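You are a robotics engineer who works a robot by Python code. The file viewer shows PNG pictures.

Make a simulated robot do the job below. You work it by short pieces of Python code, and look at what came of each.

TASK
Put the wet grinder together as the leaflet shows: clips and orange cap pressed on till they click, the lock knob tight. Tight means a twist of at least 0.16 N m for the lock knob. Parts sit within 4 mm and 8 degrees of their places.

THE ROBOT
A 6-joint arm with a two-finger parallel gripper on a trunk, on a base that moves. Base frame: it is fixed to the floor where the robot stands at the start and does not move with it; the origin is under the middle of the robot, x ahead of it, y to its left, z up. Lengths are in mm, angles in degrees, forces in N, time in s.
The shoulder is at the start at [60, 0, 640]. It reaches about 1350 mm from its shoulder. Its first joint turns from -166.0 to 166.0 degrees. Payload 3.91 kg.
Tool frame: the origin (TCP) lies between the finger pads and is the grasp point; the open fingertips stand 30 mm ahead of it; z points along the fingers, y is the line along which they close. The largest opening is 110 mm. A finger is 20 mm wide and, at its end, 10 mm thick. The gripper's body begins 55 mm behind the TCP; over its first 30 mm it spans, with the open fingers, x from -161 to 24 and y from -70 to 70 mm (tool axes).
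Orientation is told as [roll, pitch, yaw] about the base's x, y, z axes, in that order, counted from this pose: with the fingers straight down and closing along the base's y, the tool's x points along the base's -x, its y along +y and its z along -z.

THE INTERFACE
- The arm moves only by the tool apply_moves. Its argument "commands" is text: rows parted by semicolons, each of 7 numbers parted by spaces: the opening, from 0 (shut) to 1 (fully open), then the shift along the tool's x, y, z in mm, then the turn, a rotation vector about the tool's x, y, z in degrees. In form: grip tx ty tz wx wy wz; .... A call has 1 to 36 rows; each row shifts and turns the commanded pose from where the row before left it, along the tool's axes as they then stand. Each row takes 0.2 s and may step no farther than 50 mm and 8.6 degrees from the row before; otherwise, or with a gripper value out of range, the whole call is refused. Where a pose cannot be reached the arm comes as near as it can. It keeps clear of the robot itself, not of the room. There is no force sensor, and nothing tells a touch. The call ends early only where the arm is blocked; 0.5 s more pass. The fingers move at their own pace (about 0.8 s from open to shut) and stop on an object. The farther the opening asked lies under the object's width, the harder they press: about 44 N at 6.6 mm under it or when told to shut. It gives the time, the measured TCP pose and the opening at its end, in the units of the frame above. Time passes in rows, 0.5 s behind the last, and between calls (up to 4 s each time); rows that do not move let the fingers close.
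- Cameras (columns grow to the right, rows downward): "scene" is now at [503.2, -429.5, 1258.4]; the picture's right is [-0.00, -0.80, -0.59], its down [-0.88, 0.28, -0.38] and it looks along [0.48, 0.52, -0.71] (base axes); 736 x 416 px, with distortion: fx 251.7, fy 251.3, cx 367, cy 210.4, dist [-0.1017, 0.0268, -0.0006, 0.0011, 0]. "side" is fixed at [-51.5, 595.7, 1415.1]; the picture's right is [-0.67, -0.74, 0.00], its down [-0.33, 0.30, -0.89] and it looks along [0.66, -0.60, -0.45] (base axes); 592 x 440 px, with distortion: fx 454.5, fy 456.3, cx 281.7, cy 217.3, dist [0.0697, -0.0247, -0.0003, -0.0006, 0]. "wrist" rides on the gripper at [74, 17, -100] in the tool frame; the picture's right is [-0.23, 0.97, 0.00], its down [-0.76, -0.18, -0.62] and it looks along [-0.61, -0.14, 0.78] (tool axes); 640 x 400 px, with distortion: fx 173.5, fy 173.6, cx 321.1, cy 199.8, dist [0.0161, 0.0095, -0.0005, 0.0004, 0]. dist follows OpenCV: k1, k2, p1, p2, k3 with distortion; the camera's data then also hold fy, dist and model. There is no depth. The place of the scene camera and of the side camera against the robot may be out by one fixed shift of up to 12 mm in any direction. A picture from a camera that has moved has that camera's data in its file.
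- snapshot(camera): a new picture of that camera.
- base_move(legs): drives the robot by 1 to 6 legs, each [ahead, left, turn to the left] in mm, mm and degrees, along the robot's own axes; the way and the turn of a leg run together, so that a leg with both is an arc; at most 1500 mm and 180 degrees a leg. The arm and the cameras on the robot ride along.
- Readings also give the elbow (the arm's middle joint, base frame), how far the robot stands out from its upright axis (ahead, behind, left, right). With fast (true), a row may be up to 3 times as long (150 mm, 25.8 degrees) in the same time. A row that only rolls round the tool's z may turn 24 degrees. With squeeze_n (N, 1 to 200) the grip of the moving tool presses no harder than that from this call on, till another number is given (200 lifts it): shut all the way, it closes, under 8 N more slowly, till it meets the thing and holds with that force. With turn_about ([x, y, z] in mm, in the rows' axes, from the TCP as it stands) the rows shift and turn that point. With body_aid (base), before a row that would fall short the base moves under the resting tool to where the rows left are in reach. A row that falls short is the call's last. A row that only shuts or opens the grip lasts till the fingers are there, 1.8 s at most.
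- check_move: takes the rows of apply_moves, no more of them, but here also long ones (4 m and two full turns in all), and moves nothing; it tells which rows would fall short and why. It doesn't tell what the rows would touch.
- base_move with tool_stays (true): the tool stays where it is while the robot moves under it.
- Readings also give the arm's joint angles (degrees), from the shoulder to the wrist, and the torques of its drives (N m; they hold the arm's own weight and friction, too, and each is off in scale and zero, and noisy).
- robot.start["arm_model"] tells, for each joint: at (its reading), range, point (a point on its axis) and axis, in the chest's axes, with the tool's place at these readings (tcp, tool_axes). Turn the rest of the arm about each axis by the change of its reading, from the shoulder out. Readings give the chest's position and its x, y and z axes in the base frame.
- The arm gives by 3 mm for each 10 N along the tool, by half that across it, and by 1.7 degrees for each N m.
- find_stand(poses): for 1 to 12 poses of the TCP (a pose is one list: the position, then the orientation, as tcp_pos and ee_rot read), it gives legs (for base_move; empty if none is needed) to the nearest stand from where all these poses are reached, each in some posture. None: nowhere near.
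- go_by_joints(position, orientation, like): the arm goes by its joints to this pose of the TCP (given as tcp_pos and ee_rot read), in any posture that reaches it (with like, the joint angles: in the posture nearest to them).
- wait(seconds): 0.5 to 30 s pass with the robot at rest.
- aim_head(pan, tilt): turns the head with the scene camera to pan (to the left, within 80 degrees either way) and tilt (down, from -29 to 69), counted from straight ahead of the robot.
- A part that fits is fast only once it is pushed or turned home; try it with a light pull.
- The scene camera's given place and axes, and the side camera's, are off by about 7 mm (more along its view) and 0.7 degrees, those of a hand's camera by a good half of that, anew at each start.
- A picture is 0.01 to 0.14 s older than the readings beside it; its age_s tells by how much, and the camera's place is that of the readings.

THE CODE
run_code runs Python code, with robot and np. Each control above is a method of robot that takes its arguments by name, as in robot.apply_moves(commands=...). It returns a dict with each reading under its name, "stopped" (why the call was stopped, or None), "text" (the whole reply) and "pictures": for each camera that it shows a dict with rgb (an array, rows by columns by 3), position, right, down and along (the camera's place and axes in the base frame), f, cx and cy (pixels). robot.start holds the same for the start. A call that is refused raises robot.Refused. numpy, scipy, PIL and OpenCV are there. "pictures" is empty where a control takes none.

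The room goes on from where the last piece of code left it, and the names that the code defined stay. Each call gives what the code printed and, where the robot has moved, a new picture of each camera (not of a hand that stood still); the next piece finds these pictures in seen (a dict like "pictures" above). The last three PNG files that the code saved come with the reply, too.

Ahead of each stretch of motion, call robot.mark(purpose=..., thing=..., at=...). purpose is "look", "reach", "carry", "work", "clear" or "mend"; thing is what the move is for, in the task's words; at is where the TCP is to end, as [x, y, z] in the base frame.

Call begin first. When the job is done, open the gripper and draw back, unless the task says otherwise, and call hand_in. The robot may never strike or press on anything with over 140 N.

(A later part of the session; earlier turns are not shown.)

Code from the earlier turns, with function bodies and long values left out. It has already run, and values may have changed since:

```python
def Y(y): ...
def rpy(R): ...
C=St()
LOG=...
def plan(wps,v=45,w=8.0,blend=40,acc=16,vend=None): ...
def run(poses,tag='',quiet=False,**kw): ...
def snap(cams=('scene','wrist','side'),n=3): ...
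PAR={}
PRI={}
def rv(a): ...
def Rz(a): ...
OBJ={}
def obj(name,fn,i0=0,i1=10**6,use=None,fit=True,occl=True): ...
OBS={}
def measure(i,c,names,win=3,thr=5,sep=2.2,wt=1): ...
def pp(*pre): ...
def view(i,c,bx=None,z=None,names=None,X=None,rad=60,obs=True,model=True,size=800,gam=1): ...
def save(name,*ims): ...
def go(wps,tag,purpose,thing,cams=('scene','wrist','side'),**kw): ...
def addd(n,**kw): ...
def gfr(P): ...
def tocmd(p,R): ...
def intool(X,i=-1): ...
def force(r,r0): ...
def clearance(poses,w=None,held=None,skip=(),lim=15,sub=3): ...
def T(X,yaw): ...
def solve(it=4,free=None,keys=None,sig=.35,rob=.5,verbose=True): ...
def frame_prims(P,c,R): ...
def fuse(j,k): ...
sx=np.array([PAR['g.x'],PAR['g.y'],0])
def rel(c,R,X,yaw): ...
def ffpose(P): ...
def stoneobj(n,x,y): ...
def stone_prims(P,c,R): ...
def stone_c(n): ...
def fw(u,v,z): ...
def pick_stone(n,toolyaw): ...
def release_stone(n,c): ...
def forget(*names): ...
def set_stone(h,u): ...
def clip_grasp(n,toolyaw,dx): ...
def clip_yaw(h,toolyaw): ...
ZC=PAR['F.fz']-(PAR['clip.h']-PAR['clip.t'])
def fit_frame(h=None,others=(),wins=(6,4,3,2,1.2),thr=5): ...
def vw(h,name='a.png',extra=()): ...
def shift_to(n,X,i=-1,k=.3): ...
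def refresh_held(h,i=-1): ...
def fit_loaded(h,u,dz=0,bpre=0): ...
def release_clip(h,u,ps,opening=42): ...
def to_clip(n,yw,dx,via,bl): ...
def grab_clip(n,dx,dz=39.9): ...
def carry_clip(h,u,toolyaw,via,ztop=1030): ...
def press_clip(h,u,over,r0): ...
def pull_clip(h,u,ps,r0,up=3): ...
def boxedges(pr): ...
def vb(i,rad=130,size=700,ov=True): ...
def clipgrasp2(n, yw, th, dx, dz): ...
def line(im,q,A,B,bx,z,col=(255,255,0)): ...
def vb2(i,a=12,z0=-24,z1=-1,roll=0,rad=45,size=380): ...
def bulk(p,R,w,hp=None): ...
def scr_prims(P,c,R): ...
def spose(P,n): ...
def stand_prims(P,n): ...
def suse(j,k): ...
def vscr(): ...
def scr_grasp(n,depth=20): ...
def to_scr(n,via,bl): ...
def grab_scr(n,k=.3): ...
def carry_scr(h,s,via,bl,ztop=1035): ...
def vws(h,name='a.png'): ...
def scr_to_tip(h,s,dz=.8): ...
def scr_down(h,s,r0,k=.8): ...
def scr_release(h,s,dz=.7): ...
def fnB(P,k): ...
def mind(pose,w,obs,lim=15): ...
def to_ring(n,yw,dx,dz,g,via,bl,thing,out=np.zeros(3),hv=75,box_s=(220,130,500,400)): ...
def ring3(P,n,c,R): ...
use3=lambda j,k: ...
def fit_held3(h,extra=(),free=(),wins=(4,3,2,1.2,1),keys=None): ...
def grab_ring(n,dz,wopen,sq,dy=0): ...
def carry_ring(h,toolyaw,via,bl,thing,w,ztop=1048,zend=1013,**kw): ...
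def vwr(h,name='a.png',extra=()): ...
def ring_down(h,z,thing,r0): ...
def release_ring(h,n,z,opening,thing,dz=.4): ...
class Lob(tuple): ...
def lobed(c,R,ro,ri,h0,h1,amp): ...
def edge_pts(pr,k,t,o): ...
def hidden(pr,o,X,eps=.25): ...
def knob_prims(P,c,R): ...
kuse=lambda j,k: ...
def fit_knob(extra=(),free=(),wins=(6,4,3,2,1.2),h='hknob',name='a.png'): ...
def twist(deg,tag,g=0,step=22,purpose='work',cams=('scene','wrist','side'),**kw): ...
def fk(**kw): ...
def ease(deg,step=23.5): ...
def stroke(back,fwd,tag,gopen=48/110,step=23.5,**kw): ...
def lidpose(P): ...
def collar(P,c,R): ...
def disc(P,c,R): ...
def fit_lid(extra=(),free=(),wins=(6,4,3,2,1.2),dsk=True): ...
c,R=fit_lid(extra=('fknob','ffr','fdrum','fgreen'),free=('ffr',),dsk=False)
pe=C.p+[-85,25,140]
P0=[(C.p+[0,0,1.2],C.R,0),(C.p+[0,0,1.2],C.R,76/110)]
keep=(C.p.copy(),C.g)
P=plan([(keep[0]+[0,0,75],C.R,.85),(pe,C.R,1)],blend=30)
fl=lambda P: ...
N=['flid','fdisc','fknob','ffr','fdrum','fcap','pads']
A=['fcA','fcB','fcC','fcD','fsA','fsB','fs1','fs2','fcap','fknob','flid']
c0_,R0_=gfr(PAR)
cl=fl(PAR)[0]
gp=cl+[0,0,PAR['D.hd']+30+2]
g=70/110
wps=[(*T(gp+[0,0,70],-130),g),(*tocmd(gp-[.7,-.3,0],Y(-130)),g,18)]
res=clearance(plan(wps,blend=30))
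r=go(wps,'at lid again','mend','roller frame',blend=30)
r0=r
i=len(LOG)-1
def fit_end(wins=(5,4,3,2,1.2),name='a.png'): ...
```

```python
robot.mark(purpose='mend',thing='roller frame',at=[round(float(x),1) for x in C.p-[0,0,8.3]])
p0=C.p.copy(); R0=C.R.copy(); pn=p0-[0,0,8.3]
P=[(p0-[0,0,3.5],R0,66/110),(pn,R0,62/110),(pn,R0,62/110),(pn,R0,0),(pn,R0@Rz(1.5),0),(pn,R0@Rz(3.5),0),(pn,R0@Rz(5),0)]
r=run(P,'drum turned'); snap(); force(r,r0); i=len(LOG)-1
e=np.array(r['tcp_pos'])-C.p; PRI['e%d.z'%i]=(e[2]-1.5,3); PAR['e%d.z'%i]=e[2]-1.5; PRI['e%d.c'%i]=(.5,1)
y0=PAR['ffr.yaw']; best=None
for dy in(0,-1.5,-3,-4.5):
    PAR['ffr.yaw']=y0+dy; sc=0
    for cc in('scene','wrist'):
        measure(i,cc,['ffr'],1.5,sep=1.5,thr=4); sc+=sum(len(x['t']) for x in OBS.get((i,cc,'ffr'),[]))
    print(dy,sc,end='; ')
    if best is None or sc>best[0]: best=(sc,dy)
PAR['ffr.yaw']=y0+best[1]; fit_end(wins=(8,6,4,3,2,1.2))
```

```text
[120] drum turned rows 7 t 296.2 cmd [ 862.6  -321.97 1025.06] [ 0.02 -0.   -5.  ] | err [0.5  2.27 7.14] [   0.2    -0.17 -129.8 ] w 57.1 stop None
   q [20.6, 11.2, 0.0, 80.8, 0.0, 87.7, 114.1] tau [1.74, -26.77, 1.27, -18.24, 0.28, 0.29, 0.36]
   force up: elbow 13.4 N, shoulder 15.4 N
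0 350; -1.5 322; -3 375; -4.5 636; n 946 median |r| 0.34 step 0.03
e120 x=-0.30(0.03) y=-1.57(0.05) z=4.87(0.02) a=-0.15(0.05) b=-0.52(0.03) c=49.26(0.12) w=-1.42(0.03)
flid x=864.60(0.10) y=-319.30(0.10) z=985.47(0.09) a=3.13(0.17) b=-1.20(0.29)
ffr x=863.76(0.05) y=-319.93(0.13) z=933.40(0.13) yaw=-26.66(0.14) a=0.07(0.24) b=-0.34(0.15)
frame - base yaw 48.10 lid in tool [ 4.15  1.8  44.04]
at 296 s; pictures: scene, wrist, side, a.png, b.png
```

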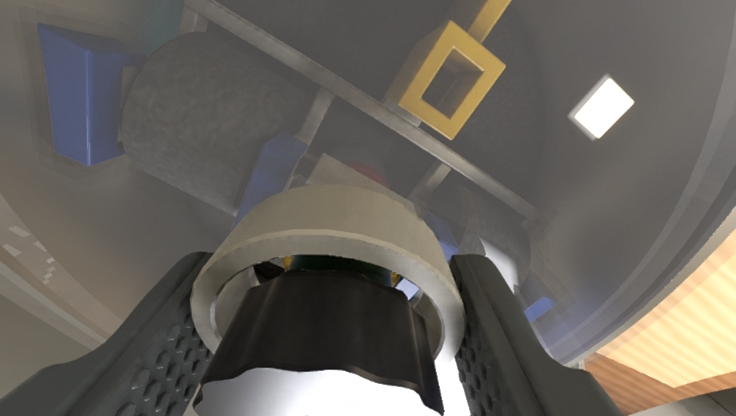

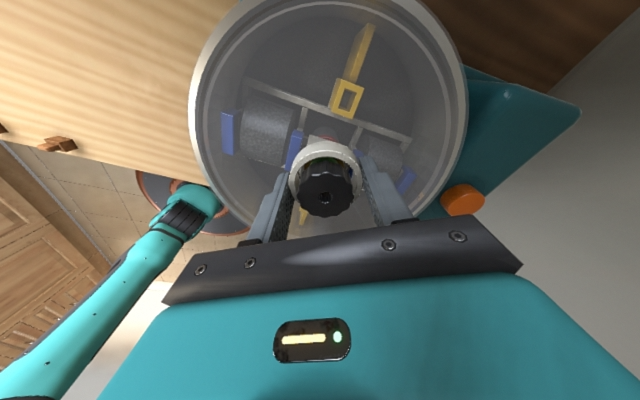

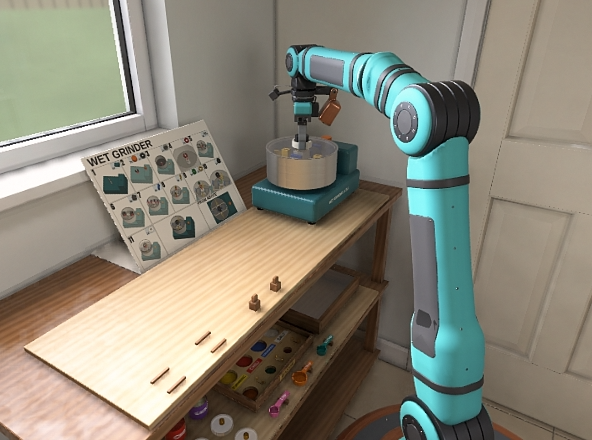

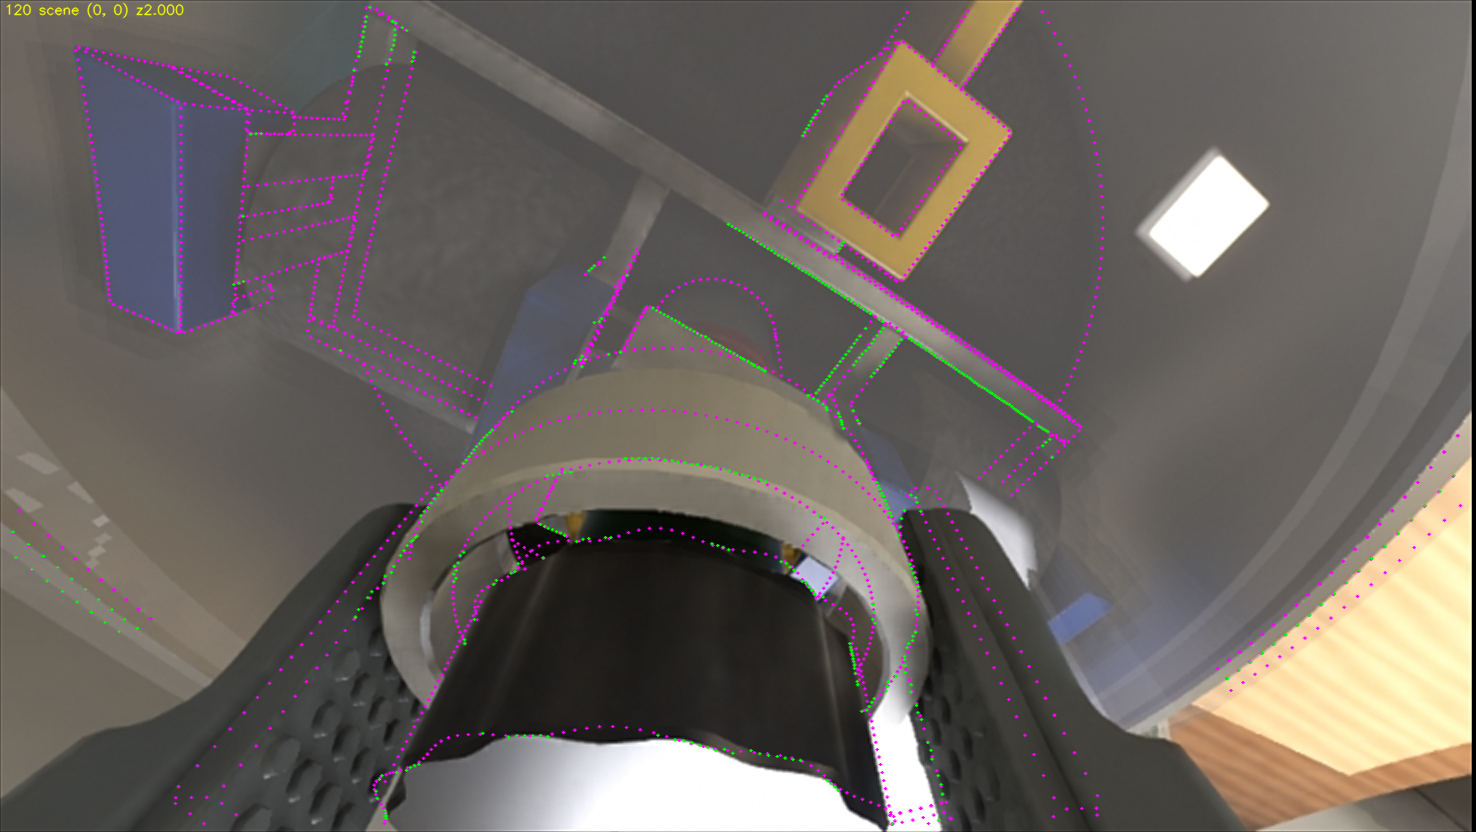

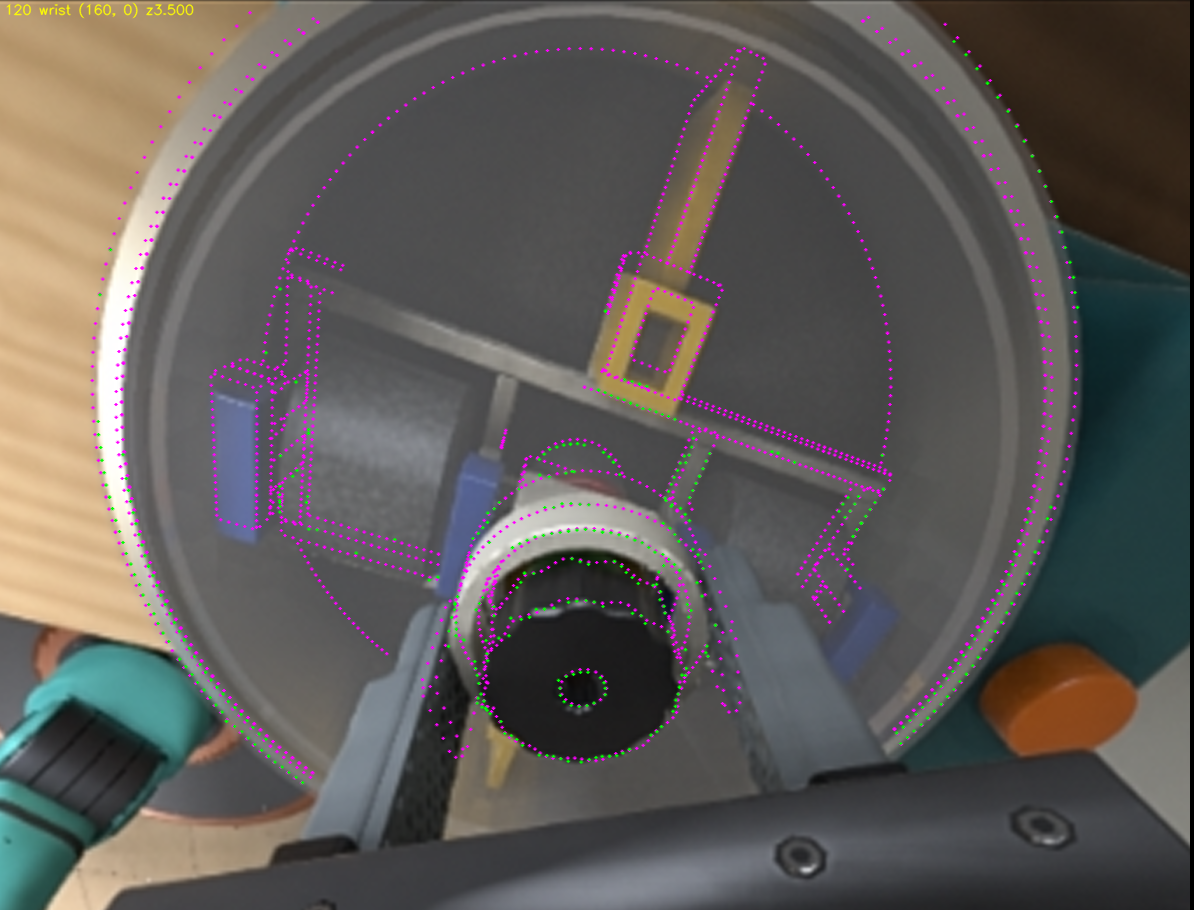

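```python
R0=np.diag([-1.,1.,-1.]); print(rpy(C.R),LOG[-1]['r']['ee_rot'], rpy(LOG[119]['R']))
i=len(LOG)-1
for k in [k for k in OBS if k[0]==i]: OBS.pop(k)
for k,v in dict(x=.2,y=-.4,z=5.7,a=-.1,b=-.2,c=.2,w=0).items(): PAR['e%d.%s'%(i,k)]=v
for k,v in dict(x=863.2,y=-322.4,z=991.6,a=0,b=0).items(): PAR['flid.'+k]=v
for k,v in dict(x=863.1,y=-321.7,z=934.6,yaw=-75.6,a=0,b=0).items(): PAR['ffr.'+k]=v
fit_end(wins=(8,6,4,3,2,1.2))
```

```text
[   0.17    0.11 -135.  ] [0.2, 0.1, -134.8] [   0.17    0.09 -130.  ]
n 1759 median |r| 0.26 step 0.02
e120 x=-0.33(0.05) y=-0.58(0.05) z=5.76(0.03) a=0.11(0.03) b=-0.35(0.04) c=0.19(0.12) w=0.04(0.02)
flid x=862.82(0.07) y=-322.52(0.07) z=991.40(0.06) a=0.13(0.13) b=0.07(0.12)
ffr x=862.51(0.08) y=-321.46(0.07) z=934.32(0.09) yaw=-75.71(0.13) a=-0.17(0.13) b=0.23(0.11)
frame - base yaw -0.95 lid in tool [-0.04 -0.11 38.98]
at 296 s; pictures: a.png, b.png
```

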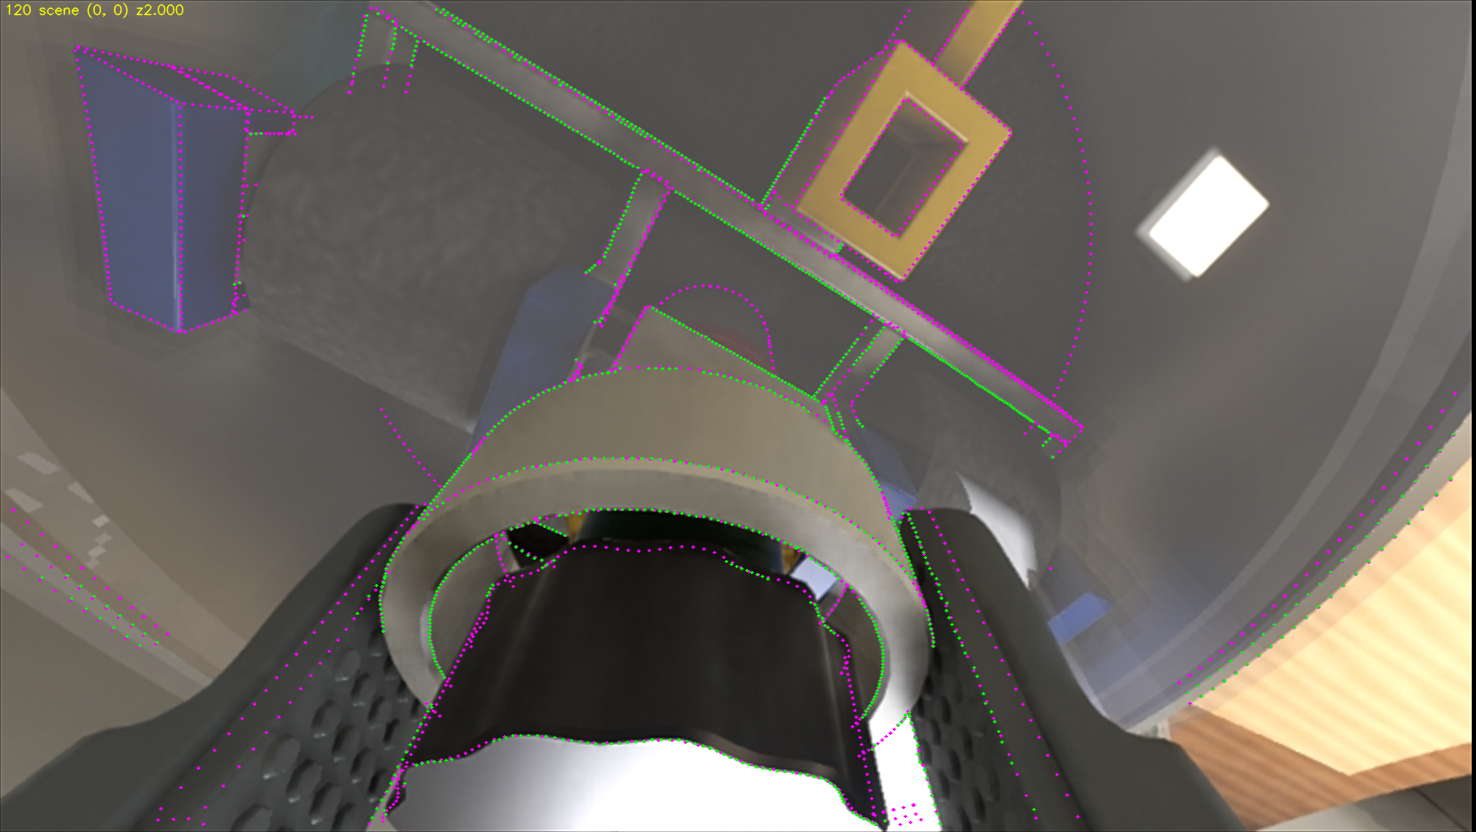

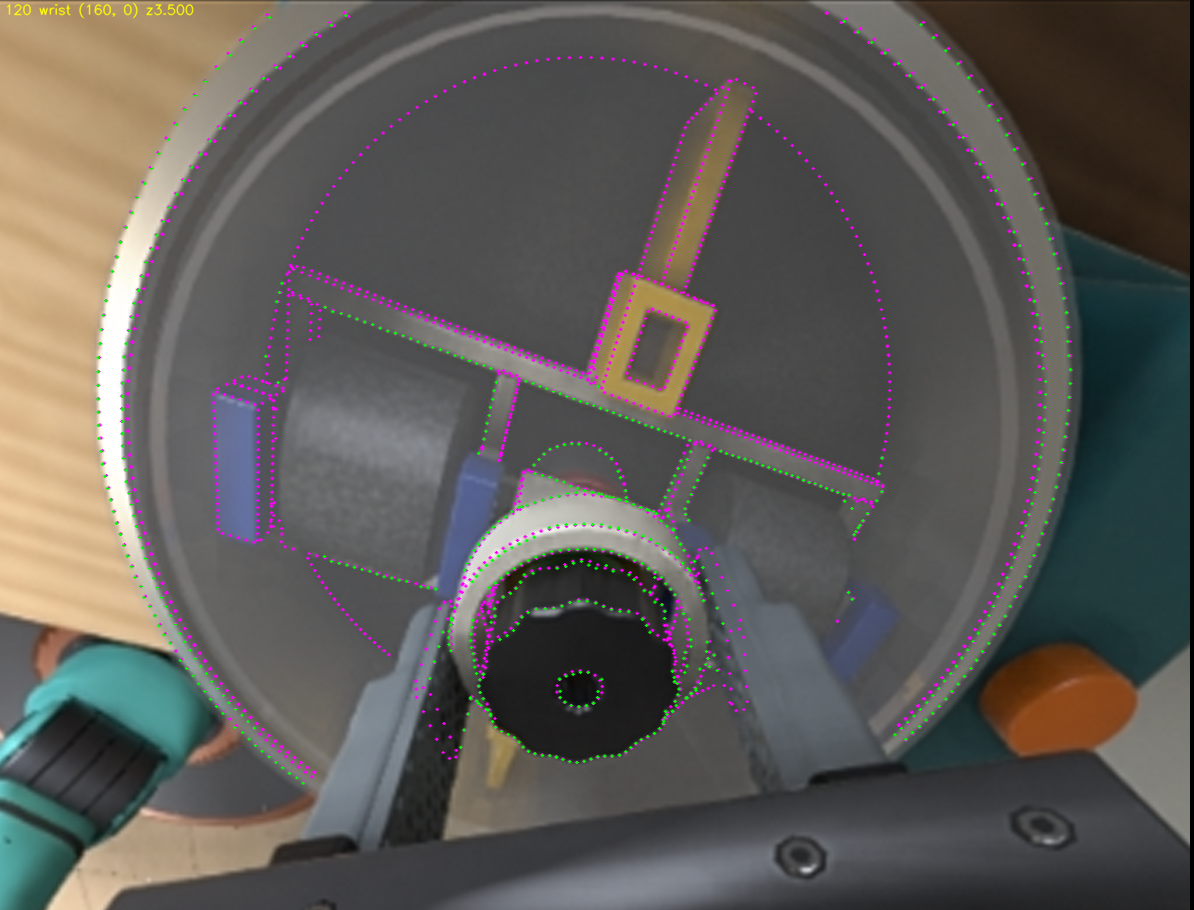

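```python
pa=C.p.copy(); pe=pa+[-85,25,149]
robot.mark(purpose='clear',thing='lid',at=[round(float(x),1) for x in pe])
P0=[(pa+[0,0,3],C.R,0),(pa+[0,0,5.2],C.R,0),(pa+[0,0,5.2],C.R,76/110)]
keep=(C.p.copy(),C.g); C.p=P0[-1][0]; C.g=P0[-1][2]
P=plan([(pa+[0,0,82],C.R,.85),(pe,C.R,1)],blend=30); res=clearance(P); C.p,C.g=keep
assert all(v[0]>2 or v[1]==0 for k,v in res.items())
r=run(P0+P,'drawn back'); snap(); i=len(LOG)-1
N=['flid','fdisc','fknob','ffr','fdrum','fcap','pads']; forget('ffr','flid','fdisc')
for win in(4,3,2,1.2):
    for cc in('scene','wrist'): measure(i,cc,N,win,sep=1.2,thr=4)
    solve(3,free=lambda x:x.split('.')[0] in('e%d'%i,'flid','ffr'),keys=[k for k in OBS if k[0]==i],rob=max(.5,win/3),verbose=win<1.5)
pp('e%d'%i,'flid','ffr'); print('frame - base yaw %.2f'%(PAR['ffr.yaw']-PAR['g.yaw']))
A=['fcA','fcB','fcC','fcD','fsA','fsB','fcap','fknob','flid']
save('a.png',view(i,'scene',X=[sx[0],sx[1],990],rad=160,size=1000,names=A)); save('b.png',view(i,'wrist',X=[sx[0],sx[1],990],rad=150,size=900,names=A))
save('c.png',view(i,'side',X=[sx[0],sx[1],950],rad=200,size=750,model=False))
```

```text
clearance (7 rows): finger-fdisc 2.1@0; finger-flid 9.4@0
[121] drawn back rows 10 t 299.0 cmd [ 777.6  -296.97 1174.06] [   0.17    0.11 -135.  ] | err [1.9  1.77 1.24] [ 0.18  0.33 -0.3 ] w 108.8 stop None
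   q [21.2, 4.8, 0.0, 73.5, 0.1, 101.7, 114.2] tau [1.2, -30.04, 0.89, -24.19, 0.37, 0.48, 0.1]
n 2136 median |r| 0.22 step 0.01
e121 x=0.80(0.18) y=0.12(0.17) z=-0.25(0.14) a=-0.01(0.04) b=-0.04(0.05) c=-0.28(0.04) w=0.20(0.02)
flid x=863.04(0.13) y=-322.30(0.09) z=990.94(0.21) a=-0.12(0.13) b=1.28(0.12)
ffr x=863.09(0.13) y=-321.50(0.11) z=934.38(0.28) yaw=-75.70(0.08) a=0.04(0.17) b=0.21(0.18)
frame - base yaw -0.94
at 299 s; pictures: scene, wrist, side, a.png, b.png, c.png
```

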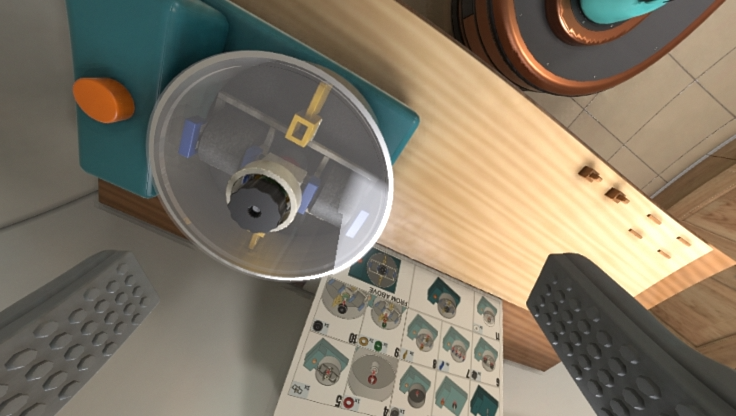

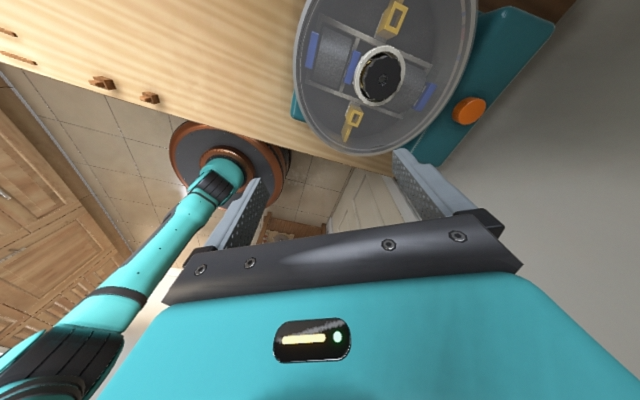

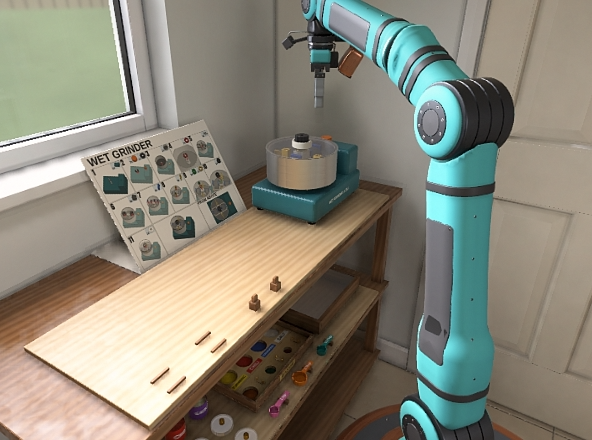

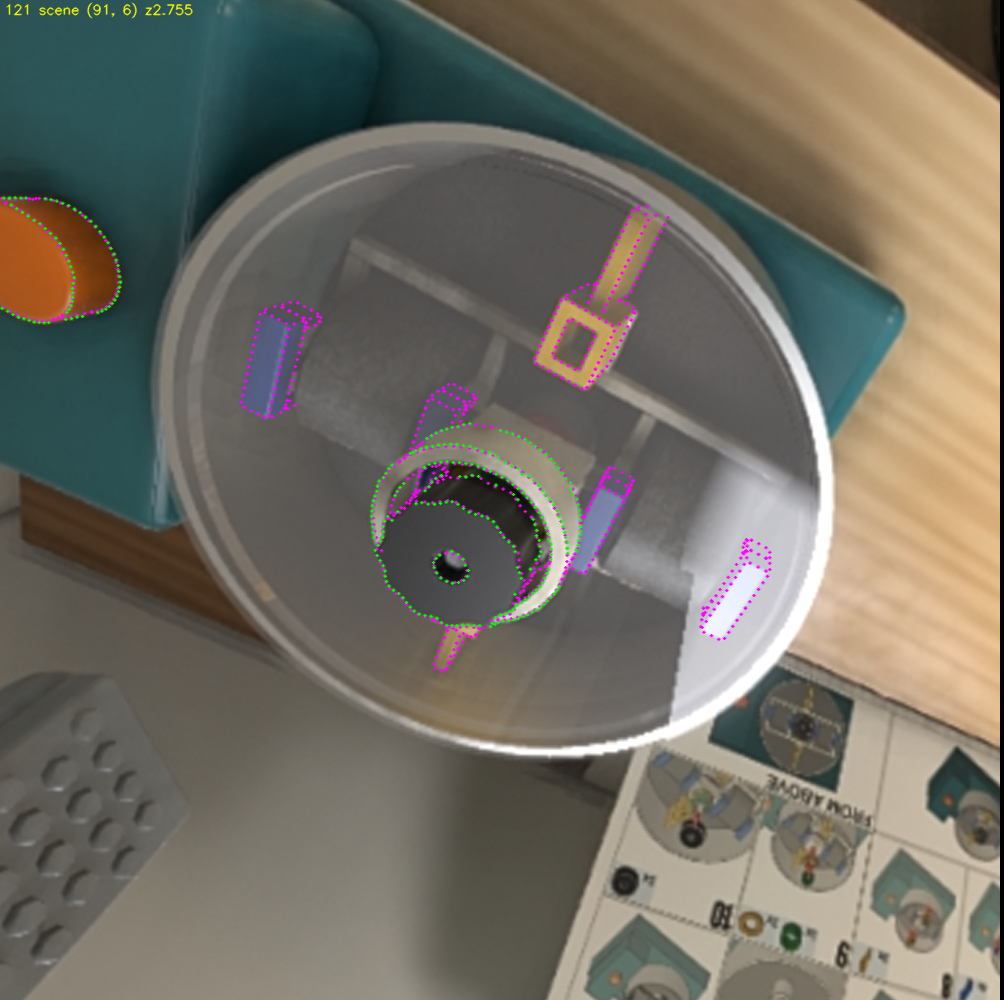

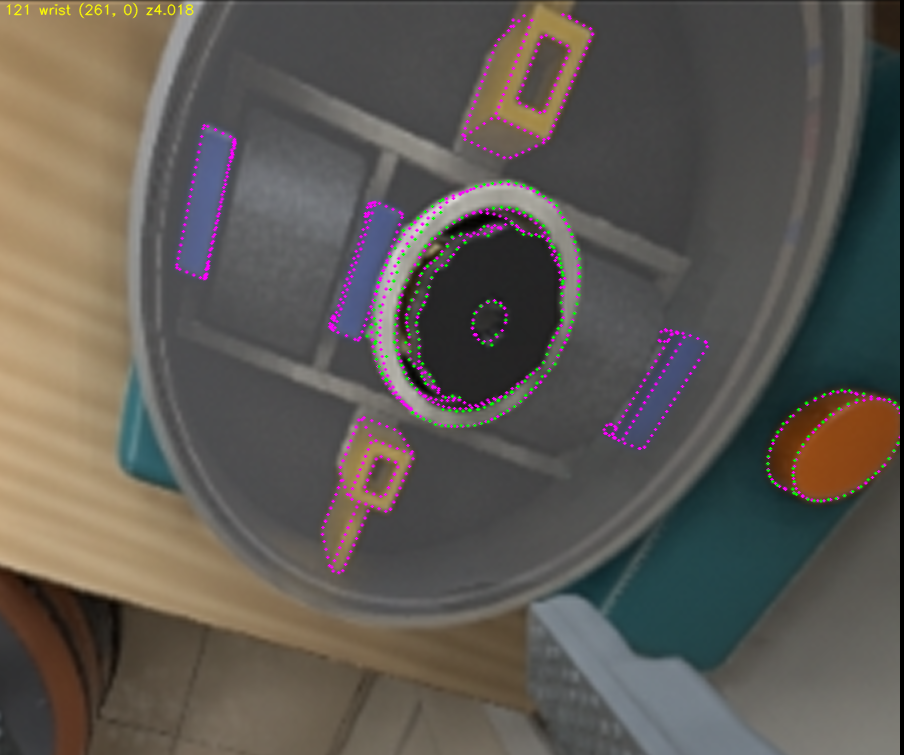

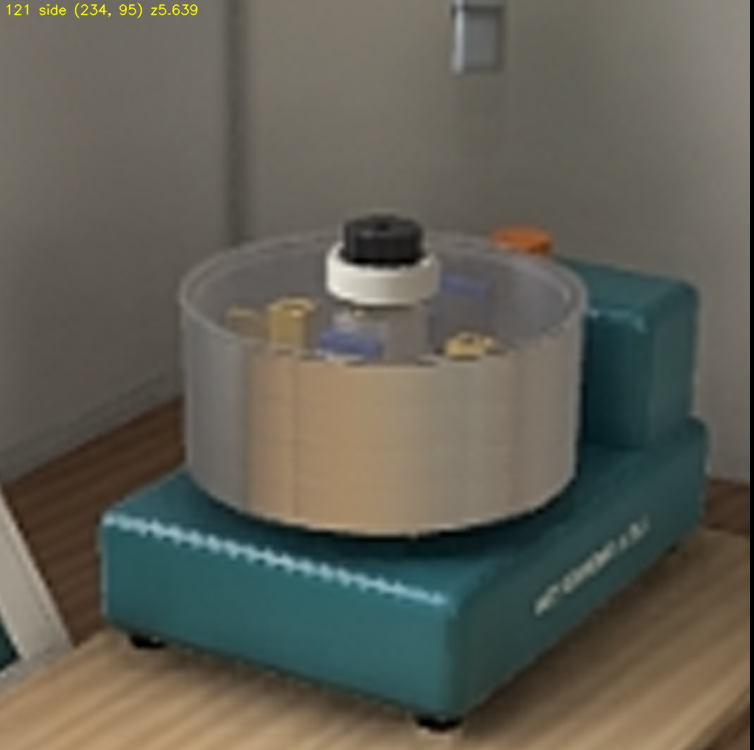

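Request:
hand_in()

```text
Handed in.
```

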